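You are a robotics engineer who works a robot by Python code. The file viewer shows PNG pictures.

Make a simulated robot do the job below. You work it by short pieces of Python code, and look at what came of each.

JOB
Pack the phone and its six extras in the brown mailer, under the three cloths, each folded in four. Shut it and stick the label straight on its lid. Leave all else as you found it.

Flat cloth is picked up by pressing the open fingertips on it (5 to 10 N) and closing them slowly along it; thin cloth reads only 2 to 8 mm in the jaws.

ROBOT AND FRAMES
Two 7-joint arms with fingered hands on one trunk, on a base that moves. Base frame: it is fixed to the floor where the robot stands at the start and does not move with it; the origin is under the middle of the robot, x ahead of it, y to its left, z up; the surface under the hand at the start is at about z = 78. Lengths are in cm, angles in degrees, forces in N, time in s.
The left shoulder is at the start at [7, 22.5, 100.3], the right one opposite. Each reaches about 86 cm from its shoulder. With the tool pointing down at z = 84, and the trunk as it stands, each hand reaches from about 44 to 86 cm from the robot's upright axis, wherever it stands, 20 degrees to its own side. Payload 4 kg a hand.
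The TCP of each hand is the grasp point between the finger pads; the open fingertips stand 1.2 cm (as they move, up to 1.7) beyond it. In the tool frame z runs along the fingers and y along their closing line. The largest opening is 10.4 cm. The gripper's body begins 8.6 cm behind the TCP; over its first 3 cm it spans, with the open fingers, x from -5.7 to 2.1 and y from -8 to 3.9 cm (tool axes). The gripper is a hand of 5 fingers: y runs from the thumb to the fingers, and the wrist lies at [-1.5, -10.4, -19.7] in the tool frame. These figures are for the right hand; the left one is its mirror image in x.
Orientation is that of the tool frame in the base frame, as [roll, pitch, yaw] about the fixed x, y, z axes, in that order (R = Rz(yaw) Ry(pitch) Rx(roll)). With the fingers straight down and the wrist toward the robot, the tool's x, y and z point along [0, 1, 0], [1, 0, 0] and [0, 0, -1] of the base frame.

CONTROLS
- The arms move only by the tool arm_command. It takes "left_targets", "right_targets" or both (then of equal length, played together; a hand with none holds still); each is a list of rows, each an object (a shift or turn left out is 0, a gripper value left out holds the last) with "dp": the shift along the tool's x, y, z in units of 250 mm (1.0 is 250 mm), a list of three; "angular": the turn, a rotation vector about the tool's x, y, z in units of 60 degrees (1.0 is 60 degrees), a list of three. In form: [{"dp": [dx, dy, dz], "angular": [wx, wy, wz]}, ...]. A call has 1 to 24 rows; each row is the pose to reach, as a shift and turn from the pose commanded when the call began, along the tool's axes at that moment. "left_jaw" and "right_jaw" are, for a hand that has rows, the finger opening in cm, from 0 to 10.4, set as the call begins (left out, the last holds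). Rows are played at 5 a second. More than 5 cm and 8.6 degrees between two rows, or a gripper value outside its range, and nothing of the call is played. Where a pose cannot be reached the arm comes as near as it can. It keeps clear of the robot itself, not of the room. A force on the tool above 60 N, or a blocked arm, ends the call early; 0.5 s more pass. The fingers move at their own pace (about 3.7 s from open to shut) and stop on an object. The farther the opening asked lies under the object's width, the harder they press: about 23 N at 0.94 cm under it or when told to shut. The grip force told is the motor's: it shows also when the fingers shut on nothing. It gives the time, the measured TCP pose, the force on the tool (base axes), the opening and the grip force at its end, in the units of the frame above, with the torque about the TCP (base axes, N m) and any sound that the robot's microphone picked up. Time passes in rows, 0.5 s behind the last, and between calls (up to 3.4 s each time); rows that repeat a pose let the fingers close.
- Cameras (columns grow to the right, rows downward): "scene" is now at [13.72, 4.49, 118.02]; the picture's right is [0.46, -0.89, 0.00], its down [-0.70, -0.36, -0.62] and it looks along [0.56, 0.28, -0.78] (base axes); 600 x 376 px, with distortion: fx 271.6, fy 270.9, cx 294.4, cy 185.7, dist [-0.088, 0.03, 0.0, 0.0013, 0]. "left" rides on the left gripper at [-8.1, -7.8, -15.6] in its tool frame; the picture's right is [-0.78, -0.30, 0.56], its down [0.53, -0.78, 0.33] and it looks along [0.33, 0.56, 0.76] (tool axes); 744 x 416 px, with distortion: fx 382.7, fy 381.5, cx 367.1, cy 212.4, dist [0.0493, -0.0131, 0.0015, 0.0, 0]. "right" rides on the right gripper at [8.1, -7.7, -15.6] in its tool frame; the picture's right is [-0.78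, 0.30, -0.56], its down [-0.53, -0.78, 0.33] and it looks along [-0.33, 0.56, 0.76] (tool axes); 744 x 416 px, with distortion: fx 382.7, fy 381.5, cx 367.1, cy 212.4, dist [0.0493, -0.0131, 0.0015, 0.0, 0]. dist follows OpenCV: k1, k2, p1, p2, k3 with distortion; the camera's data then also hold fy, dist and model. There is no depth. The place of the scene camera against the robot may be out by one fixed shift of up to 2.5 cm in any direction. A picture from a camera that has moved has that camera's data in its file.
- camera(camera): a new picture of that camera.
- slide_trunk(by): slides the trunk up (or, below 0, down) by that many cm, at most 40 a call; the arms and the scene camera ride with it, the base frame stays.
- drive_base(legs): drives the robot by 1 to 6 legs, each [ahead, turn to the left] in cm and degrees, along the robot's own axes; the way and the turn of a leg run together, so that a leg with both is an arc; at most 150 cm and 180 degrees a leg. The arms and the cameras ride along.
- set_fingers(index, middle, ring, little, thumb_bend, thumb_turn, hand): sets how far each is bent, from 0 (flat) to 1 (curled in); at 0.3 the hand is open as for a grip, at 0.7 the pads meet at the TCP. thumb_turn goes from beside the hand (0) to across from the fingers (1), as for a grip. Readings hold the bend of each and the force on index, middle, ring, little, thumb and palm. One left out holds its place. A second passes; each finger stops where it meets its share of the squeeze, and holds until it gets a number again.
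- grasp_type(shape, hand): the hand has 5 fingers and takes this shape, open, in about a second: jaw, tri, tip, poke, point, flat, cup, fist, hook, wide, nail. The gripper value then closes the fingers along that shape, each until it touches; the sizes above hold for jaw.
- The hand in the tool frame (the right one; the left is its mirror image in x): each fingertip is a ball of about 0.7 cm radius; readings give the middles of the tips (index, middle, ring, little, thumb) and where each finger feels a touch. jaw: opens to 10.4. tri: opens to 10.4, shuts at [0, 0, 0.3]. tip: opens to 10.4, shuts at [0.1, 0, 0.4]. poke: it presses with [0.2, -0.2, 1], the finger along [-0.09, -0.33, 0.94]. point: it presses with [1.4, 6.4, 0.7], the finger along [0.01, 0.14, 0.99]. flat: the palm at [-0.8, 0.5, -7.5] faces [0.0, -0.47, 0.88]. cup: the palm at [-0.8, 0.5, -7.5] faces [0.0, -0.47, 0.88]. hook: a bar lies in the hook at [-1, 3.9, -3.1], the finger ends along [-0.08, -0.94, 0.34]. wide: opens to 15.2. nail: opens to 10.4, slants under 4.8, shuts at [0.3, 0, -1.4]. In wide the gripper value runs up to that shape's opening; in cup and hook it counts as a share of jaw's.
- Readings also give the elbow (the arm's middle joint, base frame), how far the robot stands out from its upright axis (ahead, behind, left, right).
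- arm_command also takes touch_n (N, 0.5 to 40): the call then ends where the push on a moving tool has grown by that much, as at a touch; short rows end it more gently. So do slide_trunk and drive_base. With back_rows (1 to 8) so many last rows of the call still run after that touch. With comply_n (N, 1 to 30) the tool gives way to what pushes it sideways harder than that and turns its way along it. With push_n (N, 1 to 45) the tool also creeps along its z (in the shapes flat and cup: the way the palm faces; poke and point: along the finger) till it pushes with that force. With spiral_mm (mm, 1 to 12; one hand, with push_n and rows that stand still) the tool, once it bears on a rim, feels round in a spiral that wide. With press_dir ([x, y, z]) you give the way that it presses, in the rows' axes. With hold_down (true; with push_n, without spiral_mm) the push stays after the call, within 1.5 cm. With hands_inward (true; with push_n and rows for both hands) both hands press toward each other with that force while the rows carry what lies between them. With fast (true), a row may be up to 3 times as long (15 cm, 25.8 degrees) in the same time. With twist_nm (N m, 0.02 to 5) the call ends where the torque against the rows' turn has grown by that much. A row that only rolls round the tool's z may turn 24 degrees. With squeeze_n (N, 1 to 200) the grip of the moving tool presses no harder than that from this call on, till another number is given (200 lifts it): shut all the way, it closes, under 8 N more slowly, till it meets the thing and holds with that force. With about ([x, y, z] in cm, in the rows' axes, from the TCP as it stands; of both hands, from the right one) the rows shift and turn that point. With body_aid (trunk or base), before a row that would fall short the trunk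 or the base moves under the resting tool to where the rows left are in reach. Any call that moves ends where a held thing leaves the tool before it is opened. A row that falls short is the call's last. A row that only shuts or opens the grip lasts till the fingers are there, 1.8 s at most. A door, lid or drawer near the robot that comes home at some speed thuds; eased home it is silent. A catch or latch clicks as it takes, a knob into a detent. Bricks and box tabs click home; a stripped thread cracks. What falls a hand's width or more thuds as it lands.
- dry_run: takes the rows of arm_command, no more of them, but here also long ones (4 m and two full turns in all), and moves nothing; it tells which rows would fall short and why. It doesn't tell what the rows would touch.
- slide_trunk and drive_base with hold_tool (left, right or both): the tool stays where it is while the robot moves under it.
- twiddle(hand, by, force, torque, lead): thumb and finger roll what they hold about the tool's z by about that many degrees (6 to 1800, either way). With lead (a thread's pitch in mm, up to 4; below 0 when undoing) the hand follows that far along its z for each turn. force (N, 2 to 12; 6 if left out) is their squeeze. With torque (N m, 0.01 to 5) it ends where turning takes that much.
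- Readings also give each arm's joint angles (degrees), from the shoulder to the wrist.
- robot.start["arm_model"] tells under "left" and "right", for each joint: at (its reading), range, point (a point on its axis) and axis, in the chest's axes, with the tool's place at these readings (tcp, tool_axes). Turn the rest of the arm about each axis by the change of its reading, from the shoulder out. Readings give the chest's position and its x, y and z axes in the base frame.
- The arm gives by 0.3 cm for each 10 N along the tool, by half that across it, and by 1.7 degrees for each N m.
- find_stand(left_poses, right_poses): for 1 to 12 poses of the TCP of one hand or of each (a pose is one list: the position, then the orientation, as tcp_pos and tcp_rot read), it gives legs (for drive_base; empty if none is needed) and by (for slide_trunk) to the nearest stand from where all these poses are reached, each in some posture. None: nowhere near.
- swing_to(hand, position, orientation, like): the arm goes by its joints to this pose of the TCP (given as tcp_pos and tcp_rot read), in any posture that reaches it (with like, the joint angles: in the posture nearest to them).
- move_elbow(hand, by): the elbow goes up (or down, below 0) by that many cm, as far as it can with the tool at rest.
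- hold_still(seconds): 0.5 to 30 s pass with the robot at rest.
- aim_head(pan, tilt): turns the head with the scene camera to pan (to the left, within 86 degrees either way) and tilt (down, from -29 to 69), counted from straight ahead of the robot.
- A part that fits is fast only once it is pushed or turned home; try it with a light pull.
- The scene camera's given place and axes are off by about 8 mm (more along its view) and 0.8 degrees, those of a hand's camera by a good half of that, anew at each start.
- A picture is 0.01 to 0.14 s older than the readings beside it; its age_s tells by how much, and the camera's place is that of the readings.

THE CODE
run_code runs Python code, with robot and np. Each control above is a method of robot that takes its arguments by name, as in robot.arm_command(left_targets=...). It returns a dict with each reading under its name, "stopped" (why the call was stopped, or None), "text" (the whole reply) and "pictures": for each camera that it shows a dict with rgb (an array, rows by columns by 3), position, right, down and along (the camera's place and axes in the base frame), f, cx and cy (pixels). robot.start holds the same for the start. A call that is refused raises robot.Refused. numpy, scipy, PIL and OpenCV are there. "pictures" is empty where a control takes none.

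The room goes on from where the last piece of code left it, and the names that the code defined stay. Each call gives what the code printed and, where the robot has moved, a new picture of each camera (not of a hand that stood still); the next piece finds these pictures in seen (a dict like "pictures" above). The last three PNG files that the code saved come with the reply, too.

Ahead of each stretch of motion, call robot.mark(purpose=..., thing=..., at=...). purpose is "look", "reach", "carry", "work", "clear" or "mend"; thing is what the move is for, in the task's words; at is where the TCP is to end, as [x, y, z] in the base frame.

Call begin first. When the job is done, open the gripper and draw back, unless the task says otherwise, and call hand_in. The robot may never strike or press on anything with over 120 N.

Request:
begin()

```text
The code runs in /workdir/runs/start0.
t: 0.0
left_tcp_pos: [37.16, 44.49, 90.58]
left_tcp_rot: [-179.8, 0.0, 89.9]
left_contact_force: [0.0, 0.0, 0.0]
left_torque: [0.0, 0.0, 0.0]
left_opening: 10.37
left_finger_force: 0.0
left_shape: jaw
left_bend: [0.3, 0.3, 0.3, 0.3, 0.3, 0.97]
left_finger forces: [0.0, 0.0, 0.0, 0.0, 0.0, 0.0]
left_fingertips: [[-0.6, 5.82, 0.32], [1.1, 5.94, 0.42], [2.83, 5.95, -0.06], [4.22, 5.61, -1.93], [-0.01, -5.91, 0.16]]
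left_joint angles: [-8.7, 65.6, 50.0, 126.7, 77.5, -101.4, 17.3]
left_elbow: [6.4, 53.2, 88.0]
right_tcp_pos: [52.83, -0.2, 100.22]
right_tcp_rot: [180.0, 0.0, 90.0]
right_contact_force: [0.0, 0.0, 0.0]
right_torque: [0.0, 0.0, 0.0]
right_opening: 10.37
right_finger_force: 0.1
right_shape: jaw
right_bend: [0.3, 0.3, 0.3, 0.3, 0.3, 0.97]
right_finger forces: [0.0, 0.1, 0.0, 0.1, 0.1, 0.1]
right_fingertips: [[0.54, 5.85, 0.35], [-1.12, 5.95, 0.37], [-2.81, 5.86, 0.08], [-4.28, 5.73, -1.91], [0.05, -5.91, 0.19]]
right_joint angles: [106.2, 17.6, -74.1, 96.8, -108.9, 101.1, -105.5]
right_elbow: [37.6, -30.7, 109.7]
trunk travel left (down, up): [-49.8, 44.2]
robot x, y, heading: [-0.03, -0.03, -0.2]
stands out: [60.0, 27.0, 60.0, 37.0]
chest position: [0.01, 0.02, 100.27]
chest axes: [[1.0, 0.0, -0.0001], [0.0, 1.0, -0.0002], [0.0001, 0.0002, 1.0]]
head pan, tilt: [27.1, 51.4]
at 0 s; pictures: scene, right, left
```

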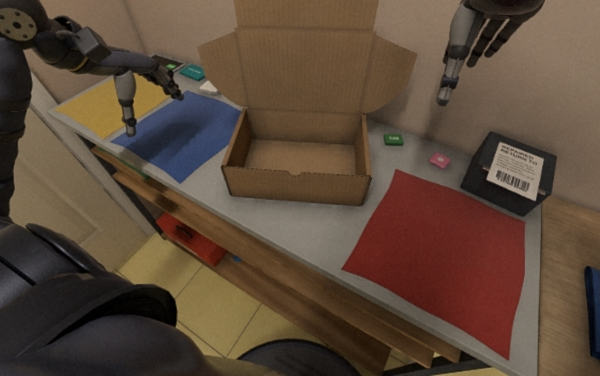

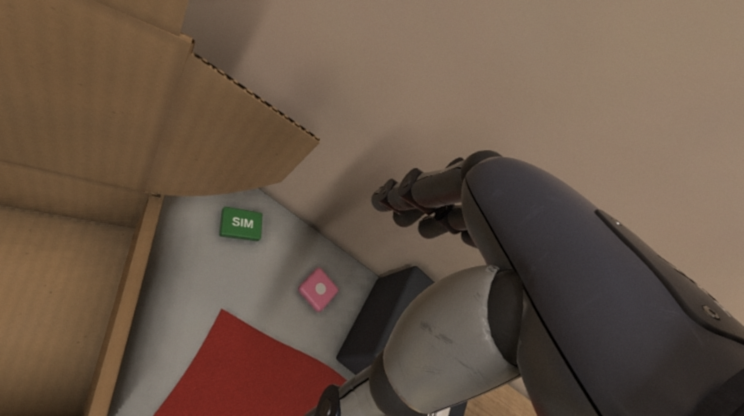

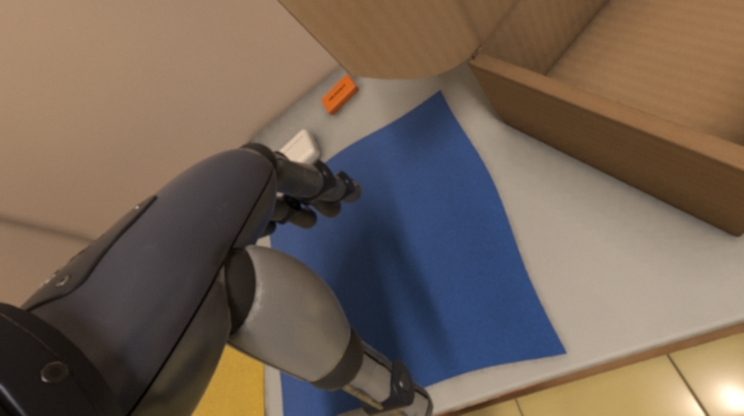

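```python
import cv2, json, os
from PIL import Image
from scipy.spatial.transform import Rotation as Rot
print(robot.start.keys())
for k,v in robot.start['pictures'].items():
    print(k, {kk:(vv if kk!='rgb' else vv.shape) for kk,vv in v.items()})
print(json.dumps(robot.start['arm_model'],default=lambda o: np.array(o).tolist()))
def up(rgb,name,box=None,s=3):
    im=rgb
    if box is not None:
        x0,y0,x1,y1=box; im=im[y0:y1,x0:x1]
    im=cv2.resize(im,None,fx=s,fy=s,interpolation=cv2.INTER_CUBIC)
    Image.fromarray(im).save(name)
P0=robot.start['pictures']
up(P0['scene']['rgb'],'s0.png',s=3)
print(os.getcwd(), os.listdir('.'))
```

```text
dict_keys(['stopped', 'text', 't', 'left_tcp_pos', 'left_tcp_rot', 'left_contact_force', 'left_torque', 'left_opening', 'left_finger_force', 'left_shape', 'left_bend', 'left_finger forces', 'left_fingertips', 'left_joint angles', 'left_elbow', 'right_tcp_pos', 'right_tcp_rot', 'right_contact_force', 'right_torque', 'right_opening', 'right_finger_force', 'right_shape', 'right_bend', 'right_finger forces', 'right_fingertips', 'right_joint angles', 'right_elbow', 'trunk travel left (down, up)', 'robot x, y, heading', 'stands out', 'chest position', 'chest axes', 'head pan, tilt', 'pictures', 'arm_model'])
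scene {'position': array([ 13.72,   4.49, 118.02]), 'right': array([ 4.563e-01, -8.898e-01,  1.000e-04]), 'down': array([-0.6953, -0.3566, -0.624 ]), 'along': array([ 0.5553,  0.2847, -0.7814]), 'f': 271.6, 'cx': 294.4, 'cy': 185.7, 'fy': 270.9, 'dist': array([-0.088 ,  0.03  ,  0.    ,  0.0013,  0.    ]), 'model': 'radial', 'age_s': 0.027, 'rgb': (376, 600, 3)}
right {'position': array([ 45.14,   7.97, 115.74]), 'right': array([ 0.2979, -0.7755,  0.5567]), 'down': array([-0.7774, -0.5355, -0.33  ]), 'along': array([ 0.5541, -0.3345, -0.7624]), 'f': 382.7, 'cx': 367.1, 'cy': 212.4, 'fy': 381.5, 'dist': array([ 0.0493, -0.0131,  0.0015,  0.    ,  0.    ]), 'model': 'radial', 'age_s': 0.022, 'rgb': (416, 744, 3)}
left {'position': array([ 29.37,  36.38, 106.22]), 'right': array([-0.2995, -0.7764, -0.5546]), 'down': array([-0.7779,  0.5352, -0.3292]), 'along': array([ 0.5524,  0.3328, -0.7642]), 'f': 382.7, 'cx': 367.1, 'cy': 212.4, 'fy': 381.5, 'dist': array([ 0.0493, -0.0131,  0.0015,  0.    ,  0.    ]), 'model': 'radial', 'age_s': 0.016, 'rgb': (416, 744, 3)}
{"left": {"at": [-8.65, 65.62, 50.0, 126.74, 77.49, -101.38, 17.25], "range": [[-66.0, 170.0], [-23.0, 147.0], [-147.0, 147.0], [2.0, 144.0], [-164.0, 164.0], [-115.0, 115.0], [-172.0, 172.0]], "point": [[6.99, 15.48, 0.01], [6.99, 22.48, 0.01], [6.37, 31.5, -4.03], [6.42, 53.17, -12.26], [13.46, 52.12, -5.07], [26.75, 45.97, 10.1], [30.05, 45.97, 5.7]], "axis": [[0.0, -1.0, -0.0002], [0.9886, 0.0, -0.1503], [0.062, -0.9109, 0.4079], [0.6694, -0.2652, -0.694], [-0.6304, 0.2916, -0.7195], [-0.2388, -0.9547, -0.1776], [-0.5998, 0.0011, 0.8002]], "slides": [false, false, false, false, false, false, false], "tcp": [37.14, 44.45, -9.65], "tool_axes": [[0.0016, 1.0, -0.0002], [1.0, -0.0016, -0.0026], [-0.0026, -0.0002, -1.0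]]}, "right": {"at": [106.2, 17.62, -74.11, 96.79, -108.9, 101.05, -105.46], "range": [[-66.0, 170.0], [-23.0, 147.0], [-147.0, 147.0], [2.0, 144.0], [-164.0, 164.0], [-115.0, 115.0], [-172.0, 172.0]], "point": [[6.99, -15.52, 0.0], [6.99, -22.52, 0.0], [16.05, -25.52, 2.64], [37.59, -30.68, 9.47], [40.39, -21.68, 13.16], [42.36, -1.74, 19.7], [45.67, -1.74, 15.31]], "axis": [[0.0, -1.0, -0.0002], [0.2791, 0.0002, -0.9603], [0.9152, -0.3028, 0.2659], [-0.348, -0.2611, 0.9004], [0.0936, 0.946, 0.3104], [-0.7698, 0.2665, -0.58], [0.6018, -0.0001, -0.7987]], "slides": [false, false, false, false, false, false, false], "tcp": [52.8, -0.24, -0.02], "tool_axes": [[0.0, 1.0, -0.0001], [1.0, 0.0, -0.0001], [-0.0001, -0.0001, -1.0]]}}
/workdir/runs/start0 ['now.json', '.link', 's0.png', '.new', '.mark', '.shown', 'printed.txt', 'pics']
at 0 s; pictures: s0.png
```

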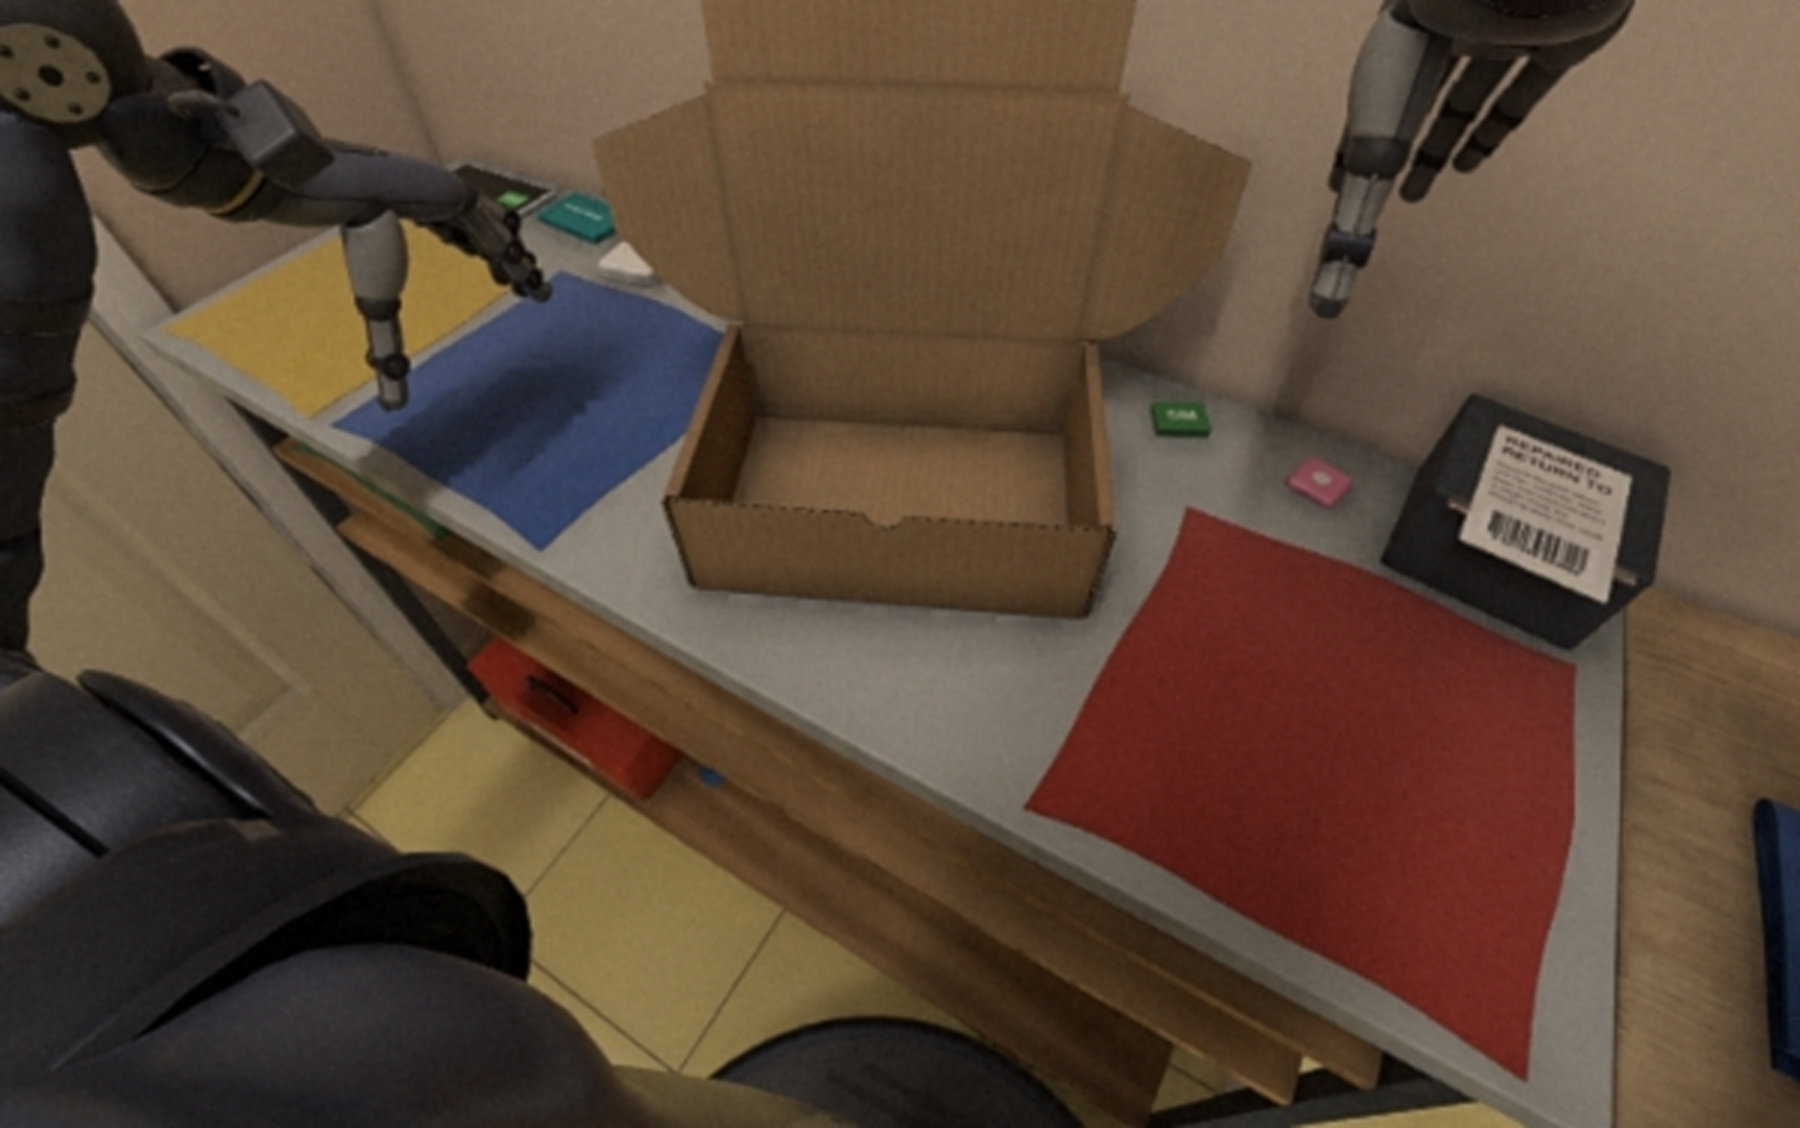

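```python
def K_of(p): return np.array([[p['f'],0,p['cx']],[0,p.get('fy',p['f']),p['cy']],[0,0,1.]])
def Rc(p): return np.array([p['right'],p['down'],p['along']],float)   # base->cam
def ray(p,uv):
    uv=np.array(uv,float).reshape(-1,1,2)
    n=cv2.undistortPointsIter(uv,K_of(p),np.array(p['dist'],float),None,None,(cv2.TERM_CRITERIA_COUNT|cv2.TERM_CRITERIA_EPS,100,1e-9)).reshape(-1,2)
    d=np.c_[n,np.ones(len(n))]@Rc(p)
    return d/np.linalg.norm(d,axis=1,keepdims=True)
def bp(p,uv,z=78.):
    d=ray(p,uv); o=np.array(p['position'],float)
    t=(z-o[2])/d[:,2]
    r=o+d*t[:,None]
    return r[0] if len(r)==1 else r
def proj(p,X):
    X=np.array(X,float).reshape(-1,3)
    c=(X-np.array(p['position'],float))@Rc(p).T
    x=c[:,0]/c[:,2]; y=c[:,1]/c[:,2]
    k1,k2,p1,p2,k3=p['dist']; r2=x*x+y*y
    f=1+k1*r2+k2*r2*r2+k3*r2**3
    xd=x*f+2*p1*x*y+p2*(r2+2*x*x); yd=y*f+p1*(r2+2*y*y)+2*p2*x*y
    uv=np.c_[xd*p['f']+p['cx'],yd*p.get('fy',p['f'])+p['cy']]
    uv[(c[:,2]<=0.1)|(r2>3.0)]=-1e4
    return uv
def tri(ps,uvs):
    A=np.zeros((3,3));b=np.zeros(3);rs=[]
    for p,uv in zip(ps,uvs):
        d=ray(p,uv)[0];o=np.array(p['position'],float);M=np.eye(3)-np.outer(d,d);A+=M;b+=M@o;rs.append((M,o))
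    X=np.linalg.solve(A,b)
    return X,[float(np.linalg.norm(M@(X-o))) for M,o in rs]
def ortho(p,name,xr=(20,75),yr=(-30,100),z=78.,s=12,grid=5,gain=1.0):
    # image: up = +x, left = +y
    H=int((xr[1]-xr[0])*s);W=int((yr[1]-yr[0])*s)
    xs=xr[1]-(np.arange(H)+.5)/s; ys=yr[1]-(np.arange(W)+.5)/s
    XX,YY=np.meshgrid(xs,ys,indexing='ij')
    uv=proj(p,np.c_[XX.ravel(),YY.ravel(),np.full(XX.size,z)]).astype(np.float32).reshape(H,W,2)
    im=cv2.remap(p['rgb'],uv[...,0],uv[...,1],cv2.INTER_CUBIC)
    im=np.clip(im.astype(float)*gain,0,255).astype(np.uint8)
    if grid:
        ov=im.copy()
        for x in np.arange(np.ceil(xr[0]/grid)*grid,xr[1],grid):
            r=int((xr[1]-x)*s); cv2.line(ov,(0,r),(W,r),(255,255,255),1)
        for y in np.arange(np.ceil(yr[0]/grid)*grid,yr[1],grid):
            c=int((yr[1]-y)*s); cv2.line(ov,(c,0),(c,H),(255,255,255),1)
        im=cv2.addWeighted(ov,.3,im,.7,0)
        for x in np.arange(np.ceil(xr[0]/grid)*grid,xr[1],grid):
            r=int((xr[1]-x)*s); cv2.putText(im,'%g'%x,(2,r-2),cv2.FONT_HERSHEY_SIMPLEX,.45,(0,255,255),1)
        for y in np.arange(np.ceil(yr[0]/grid)*grid,yr[1],grid):
            c=int((yr[1]-y)*s); cv2.putText(im,'%g'%y,(c+2,12),cv2.FONT_HERSHEY_SIMPLEX,.45,(0,255,255),1)
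    if name: Image.fromarray(im).save(name)
    return im
np.set_printoptions(precision=2,suppress=True,linewidth=160)
ortho(P0['scene'],'o0.png',xr=(15,75),yr=(-35,105),gain=1.3)
ortho(P0['left'],'o1.png',xr=(15,75),yr=(-35,105),gain=1.3)
ortho(P0['right'],'o2.png',xr=(15,75),yr=(-35,105),gain=1.3)
```

```text
at 0 s; pictures: o0.png, o1.png, o2.png
```

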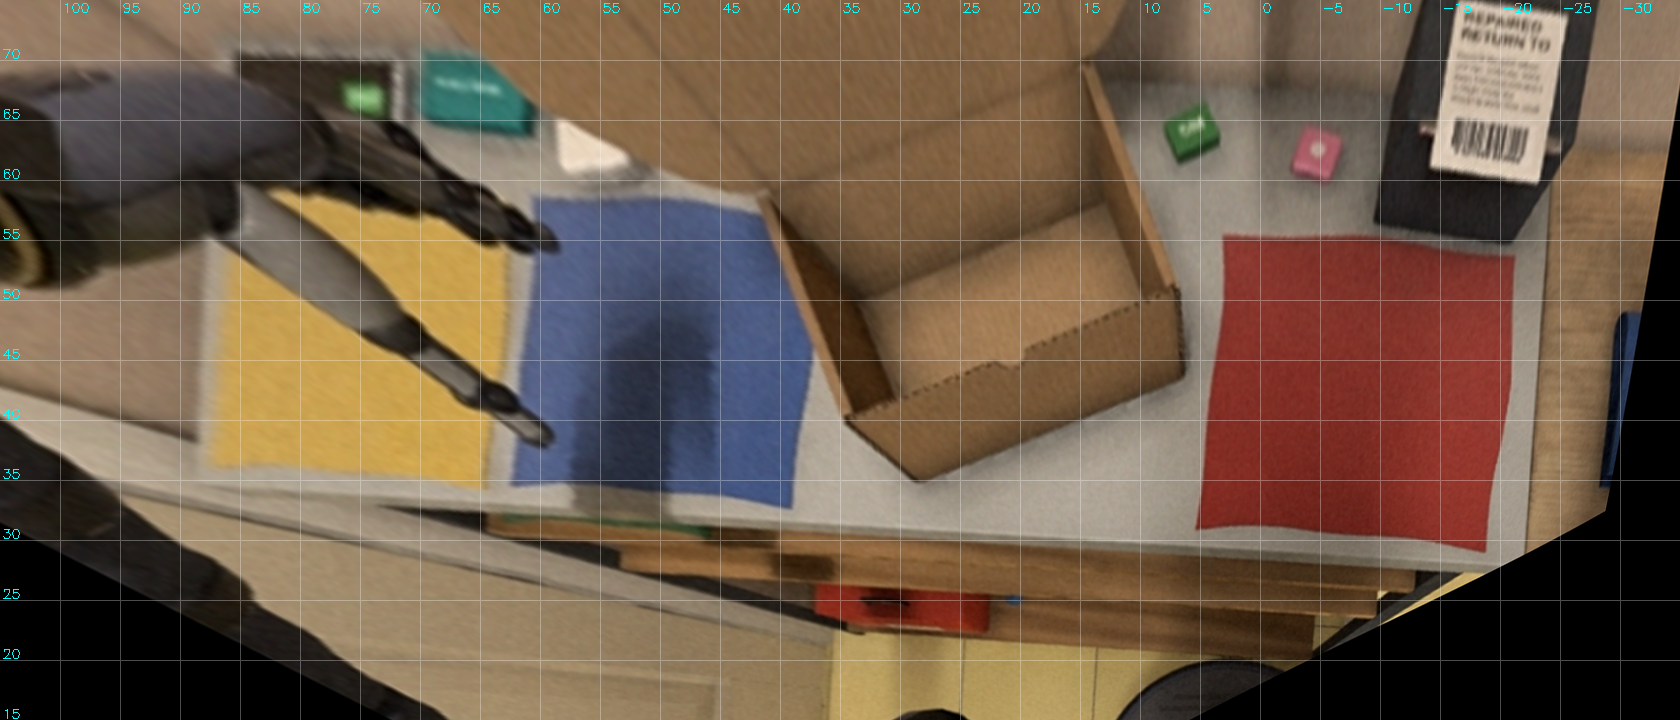

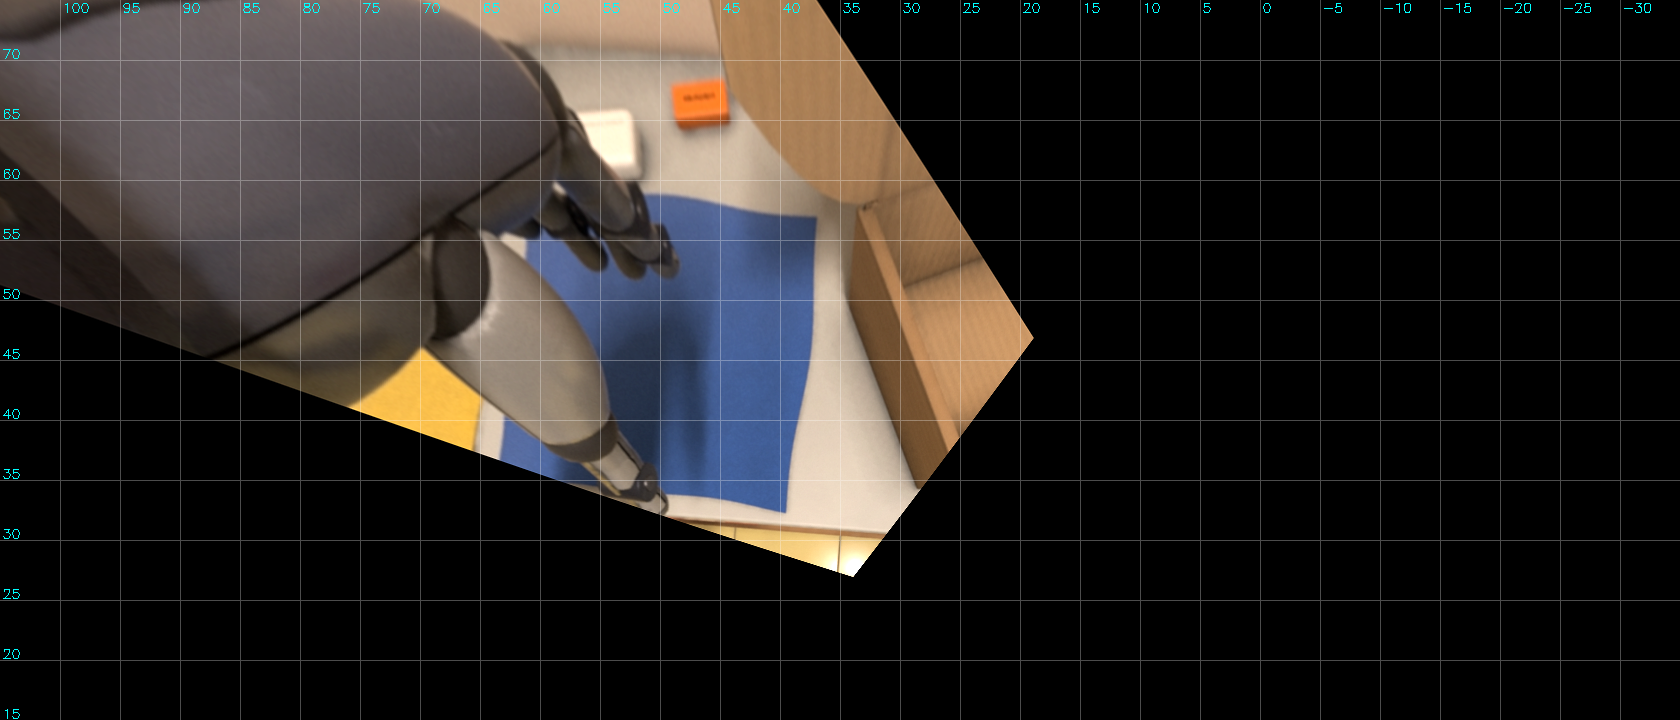

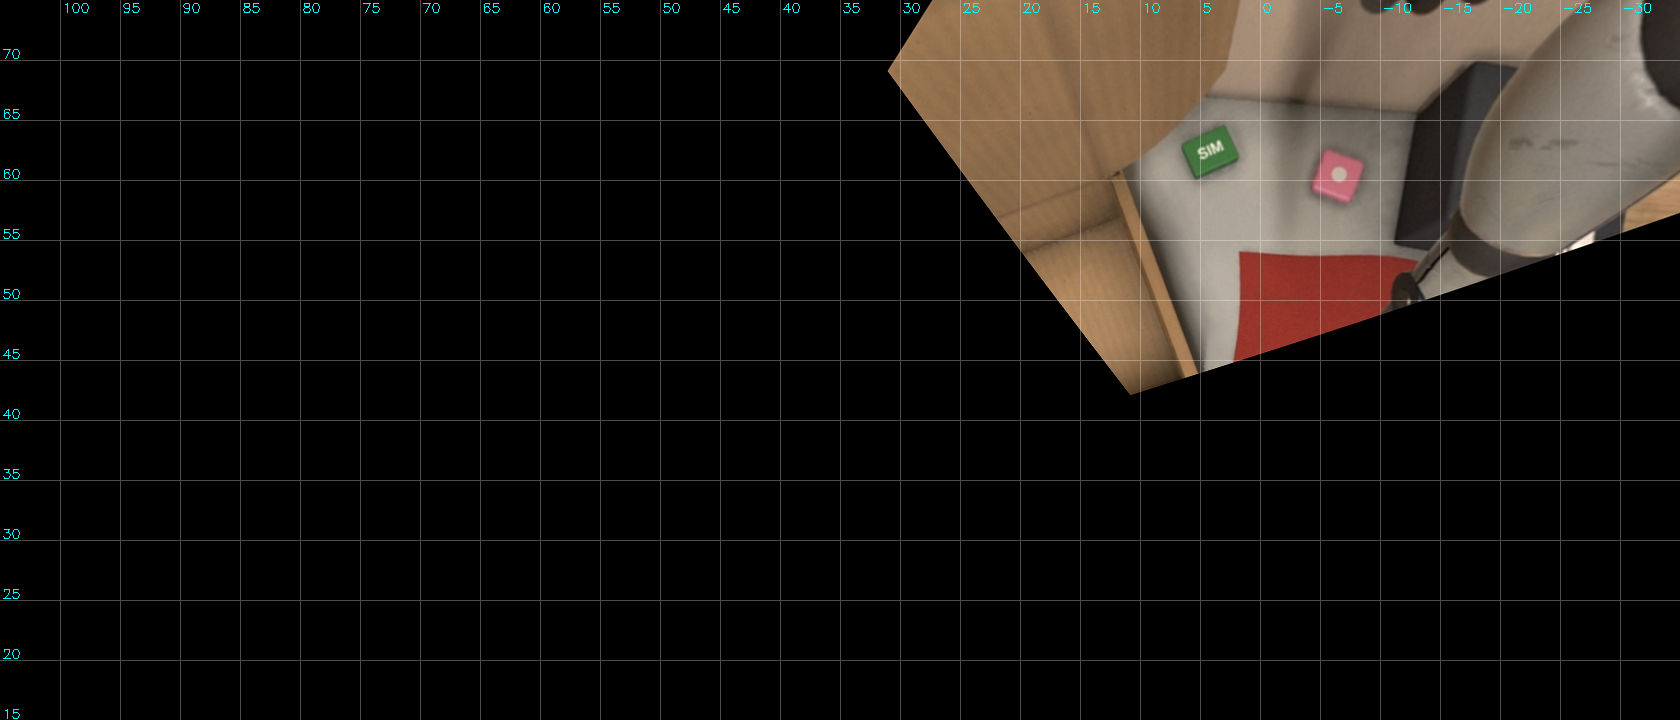

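```python
robot.mark(purpose="look",thing="the phone and its extras",at=[37.16,44.49,90.58])
r=robot.aim_head(pan=52,tilt=32)
print(r['pictures'].keys())
SL=robot.camera(camera='scene')['pictures']['scene']
up(SL['rgb'],'s1.png',s=3)
r=robot.aim_head(pan=-25,tilt=42)
SR=robot.camera(camera='scene')['pictures']['scene']
up(SR['rgb'],'s2.png',s=3)
print(r['text'])
print(SL['position'],SR['position'])
```

```text
dict_keys([])
t: 3.2
left_tcp_pos: [37.16, 44.49, 90.58]
left_tcp_rot: [-179.8, 0.0, 89.9]
left_contact_force: [0.0, 0.0, 0.1]
left_torque: [-0.01, 0.01, 0.0]
left_opening: 10.37
left_finger_force: 0.0
left_shape: jaw
left_bend: [0.3, 0.3, 0.3, 0.3, 0.3, 0.97]
left_finger forces: [0.1, 0.1, 0.1, 0.0, 0.0, 0.1]
left_fingertips: [[-0.6, 5.82, 0.32], [1.1, 5.94, 0.42], [2.83, 5.95, -0.06], [4.22, 5.61, -1.93], [-0.01, -5.91, 0.16]]
left_joint angles: [-8.7, 65.6, 50.0, 126.7, 77.5, -101.4, 17.2]
left_elbow: [6.4, 53.2, 88.0]
right_tcp_pos: [52.83, -0.2, 100.22]
right_tcp_rot: [180.0, 0.0, 90.0]
right_contact_force: [0.0, 0.0, 0.0]
right_torque: [0.01, 0.01, 0.01]
right_opening: 10.37
right_finger_force: 0.1
right_shape: jaw
right_bend: [0.3, 0.3, 0.3, 0.3, 0.3, 0.97]
right_finger forces: [0.0, 0.1, 0.0, 0.0, 0.0, 0.0]
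right_fingertips: [[0.54, 5.85, 0.35], [-1.12, 5.95, 0.37], [-2.81, 5.86, 0.08], [-4.28, 5.73, -1.91], [0.05, -5.91, 0.19]]
right_joint angles: [106.2, 17.6, -74.1, 96.8, -108.9, 101.1, -105.5]
right_elbow: [37.6, -30.7, 109.7]
trunk travel left (down, up): [-49.8, 44.2]
robot x, y, heading: [-0.03, -0.03, -0.2]
stands out: [60.0, 27.0, 60.0, 37.0]
chest position: [0.01, 0.02, 100.27]
chest axes: [[1.0, 0.0, -0.0001], [0.0, 1.0, -0.0002], [0.0001, 0.0002, 1.0]]
head pan, tilt: [-25.0, 42.0]
[ 12.38   9.45 121.73] [ 14.97  -4.63 119.72]
at 3 s; pictures: scene, s1.png, s2.png
```

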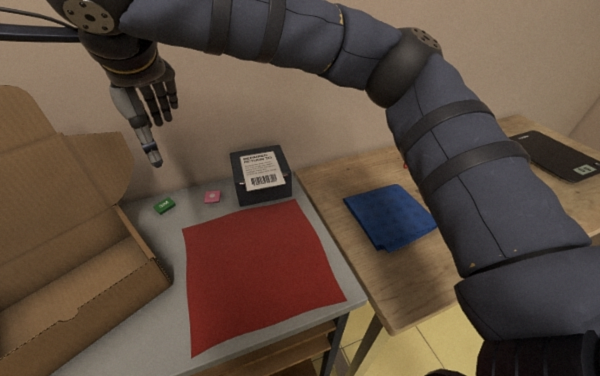

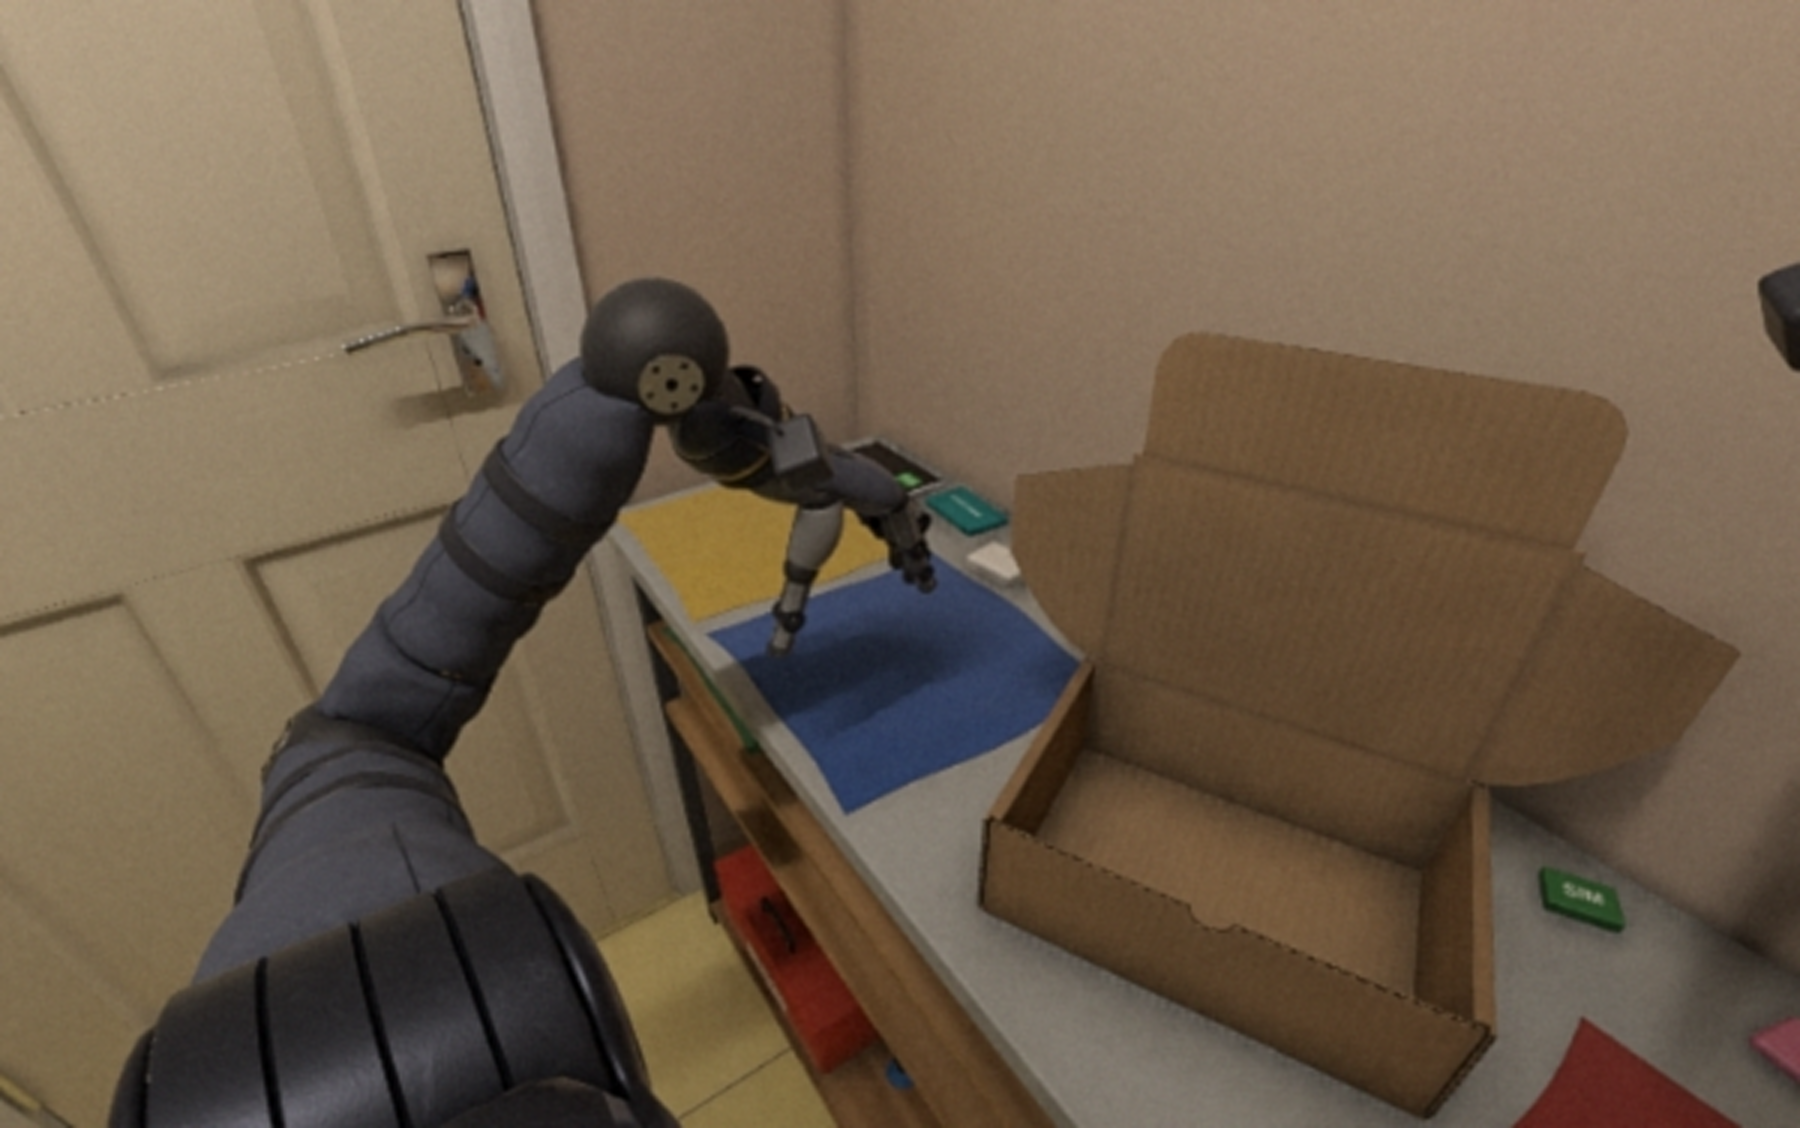

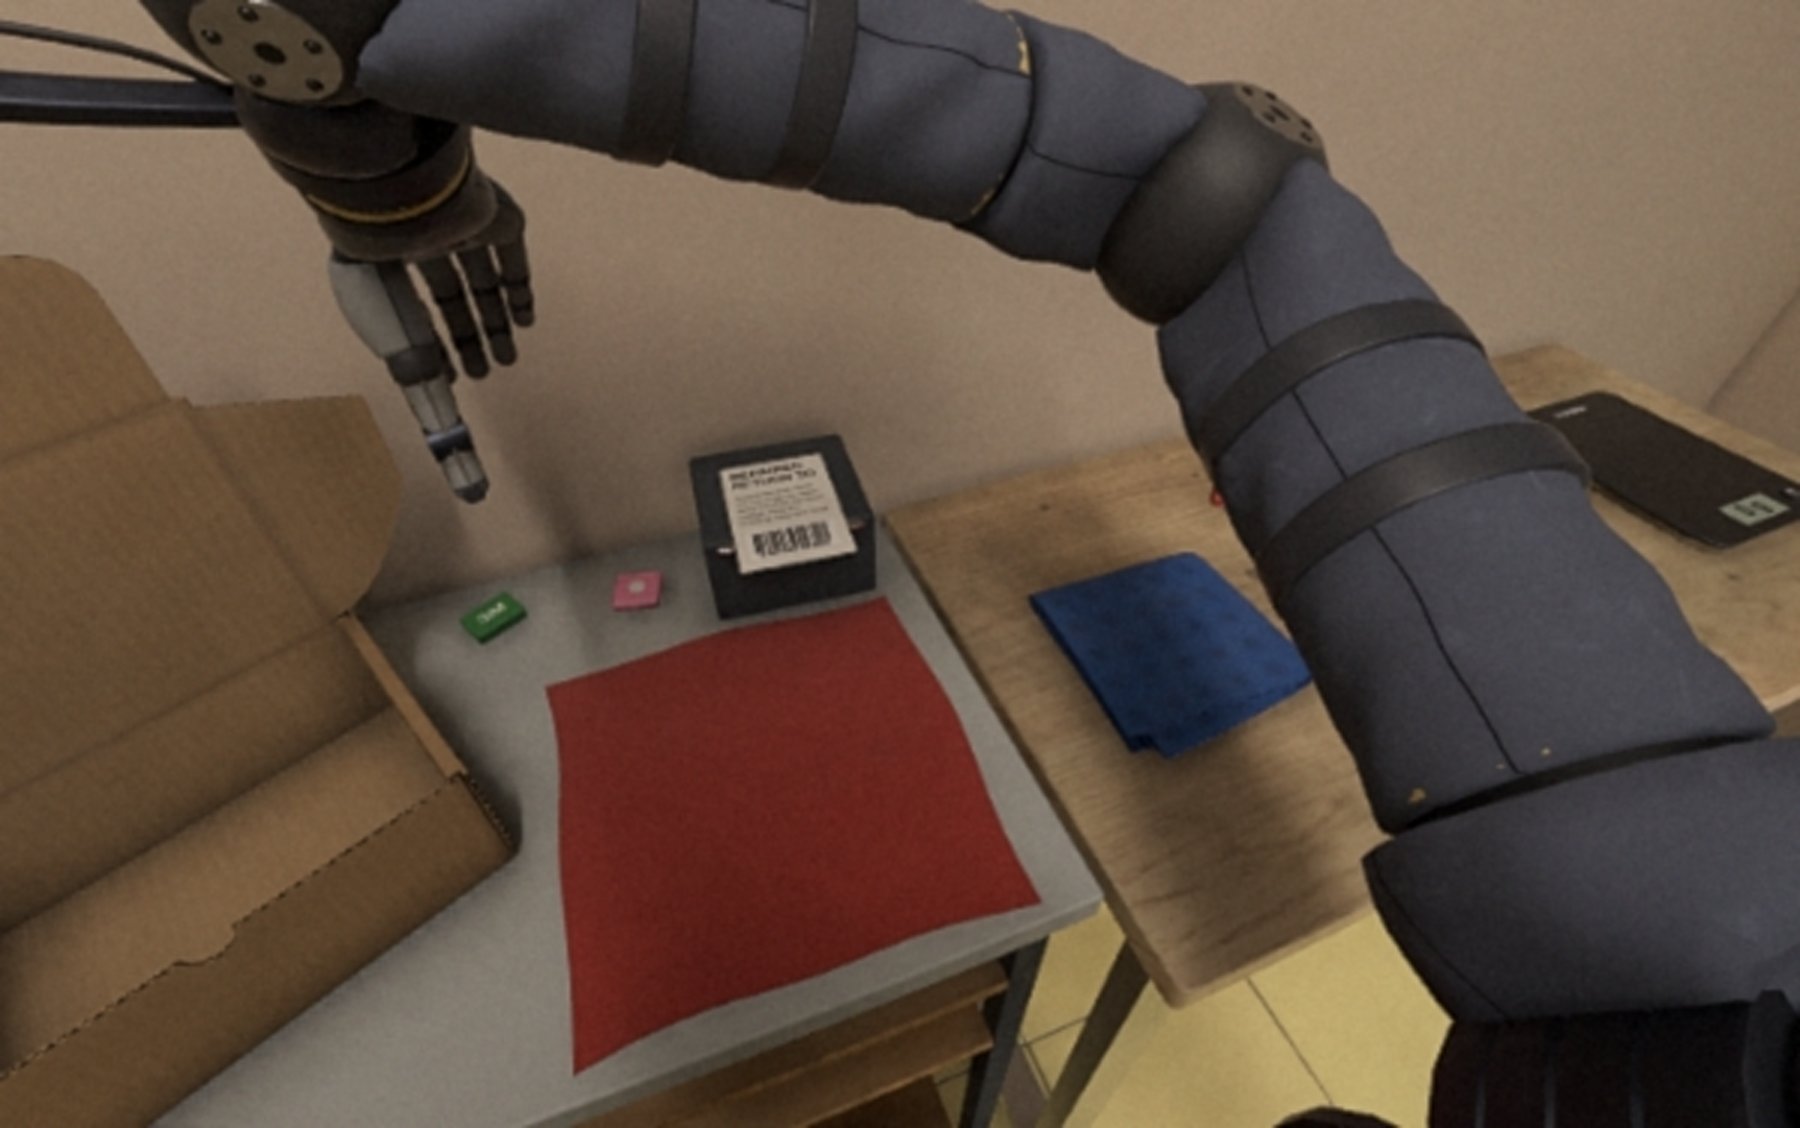

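```python
AM=robot.start['arm_model']
def fk(hand,q,full=False):
    m=AM[hand]; R=np.eye(3); t=np.zeros(3); pts=[]; axs=[]
    for i in range(7):
        a=np.array(m['axis'][i],float);a/=np.linalg.norm(a); p=np.array(m['point'][i],float)
        pts.append(R@p+t); axs.append(R@a)
        Ri=Rot.from_rotvec(a*np.radians(q[i]-m['at'][i])).as_matrix()
        t=R@(p-Ri@p)+t; R=R@Ri
    P=R@np.array(m['tcp'])+t; T=R@np.array(m['tool_axes']).T
    return (P,T,np.array(pts),np.array(axs)) if full else (P,T)
for h in ('left','right'):
    P,T,pts,axs=fk(h,AM[h]['at'],True)
    print(h,np.linalg.norm(pts[3]-pts[1]),np.linalg.norm(pts[5]-pts[3]),T.T@(pts[5]-P), T.T@axs[6])
    P,T,pts,axs=fk(h,[0]*7,True); print(P,T,pts,axs)
up(P0['right']['rgb'],'a.png',s=2.4)
up(P0['left']['rgb'],'b.png',s=2.4)
up(SL['rgb'],'c.png',box=(250,120,400,230),s=10)
```

```text
left 33.05682834150911 31.06635640045353 [  1.5  -10.44 -19.72] [-0.  -0.6 -0.8]
[  3.46  21.   -86.03] [[-0.   0.8 -0.6]
 [ 1.   0.   0. ]
 [ 0.  -0.6 -0.8]] [[  6.99  15.48   0.01]
 [  6.99  22.48   0.01]
 [  6.99  22.48  -9.89]
 [  8.99  22.49 -32.99]
 [  6.99  22.49 -42.9 ]
 [  6.99  22.49 -63.99]
 [  6.99  22.5  -69.49]] [[ 0. -1. -0.]
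 [ 1. -0.  0.]
 [-0. -0.  1.]
 [ 0. -1. -0.]
 [-0. -0.  1.]
 [ 0. -1. -0.]
 [-0. -0.  1.]]
right 33.054901300714846 31.063312766026744 [ -1.5  -10.44 -19.72] [-0.   0.6  0.8]
[  3.47 -21.   -86.03] [[-0.   0.8 -0.6]
 [ 1.   0.   0. ]
 [ 0.  -0.6 -0.8]] [[  6.99 -15.52   0.  ]
 [  6.99 -22.52  -0.  ]
 [  7.   -22.52  -9.9 ]
 [  9.   -22.52 -33.  ]
 [  7.   -22.51 -42.92]
 [  7.   -22.51 -63.99]
 [  7.   -22.51 -69.49]] [[ 0. -1. -0.]
 [-1.  0. -0.]
 [ 0.  0. -1.]
 [ 0. -1. -0.]
 [ 0.  0. -1.]
 [ 0. -1. -0.]
 [ 0.  0. -1.]]
at 3 s; pictures: a.png, b.png, c.png
```

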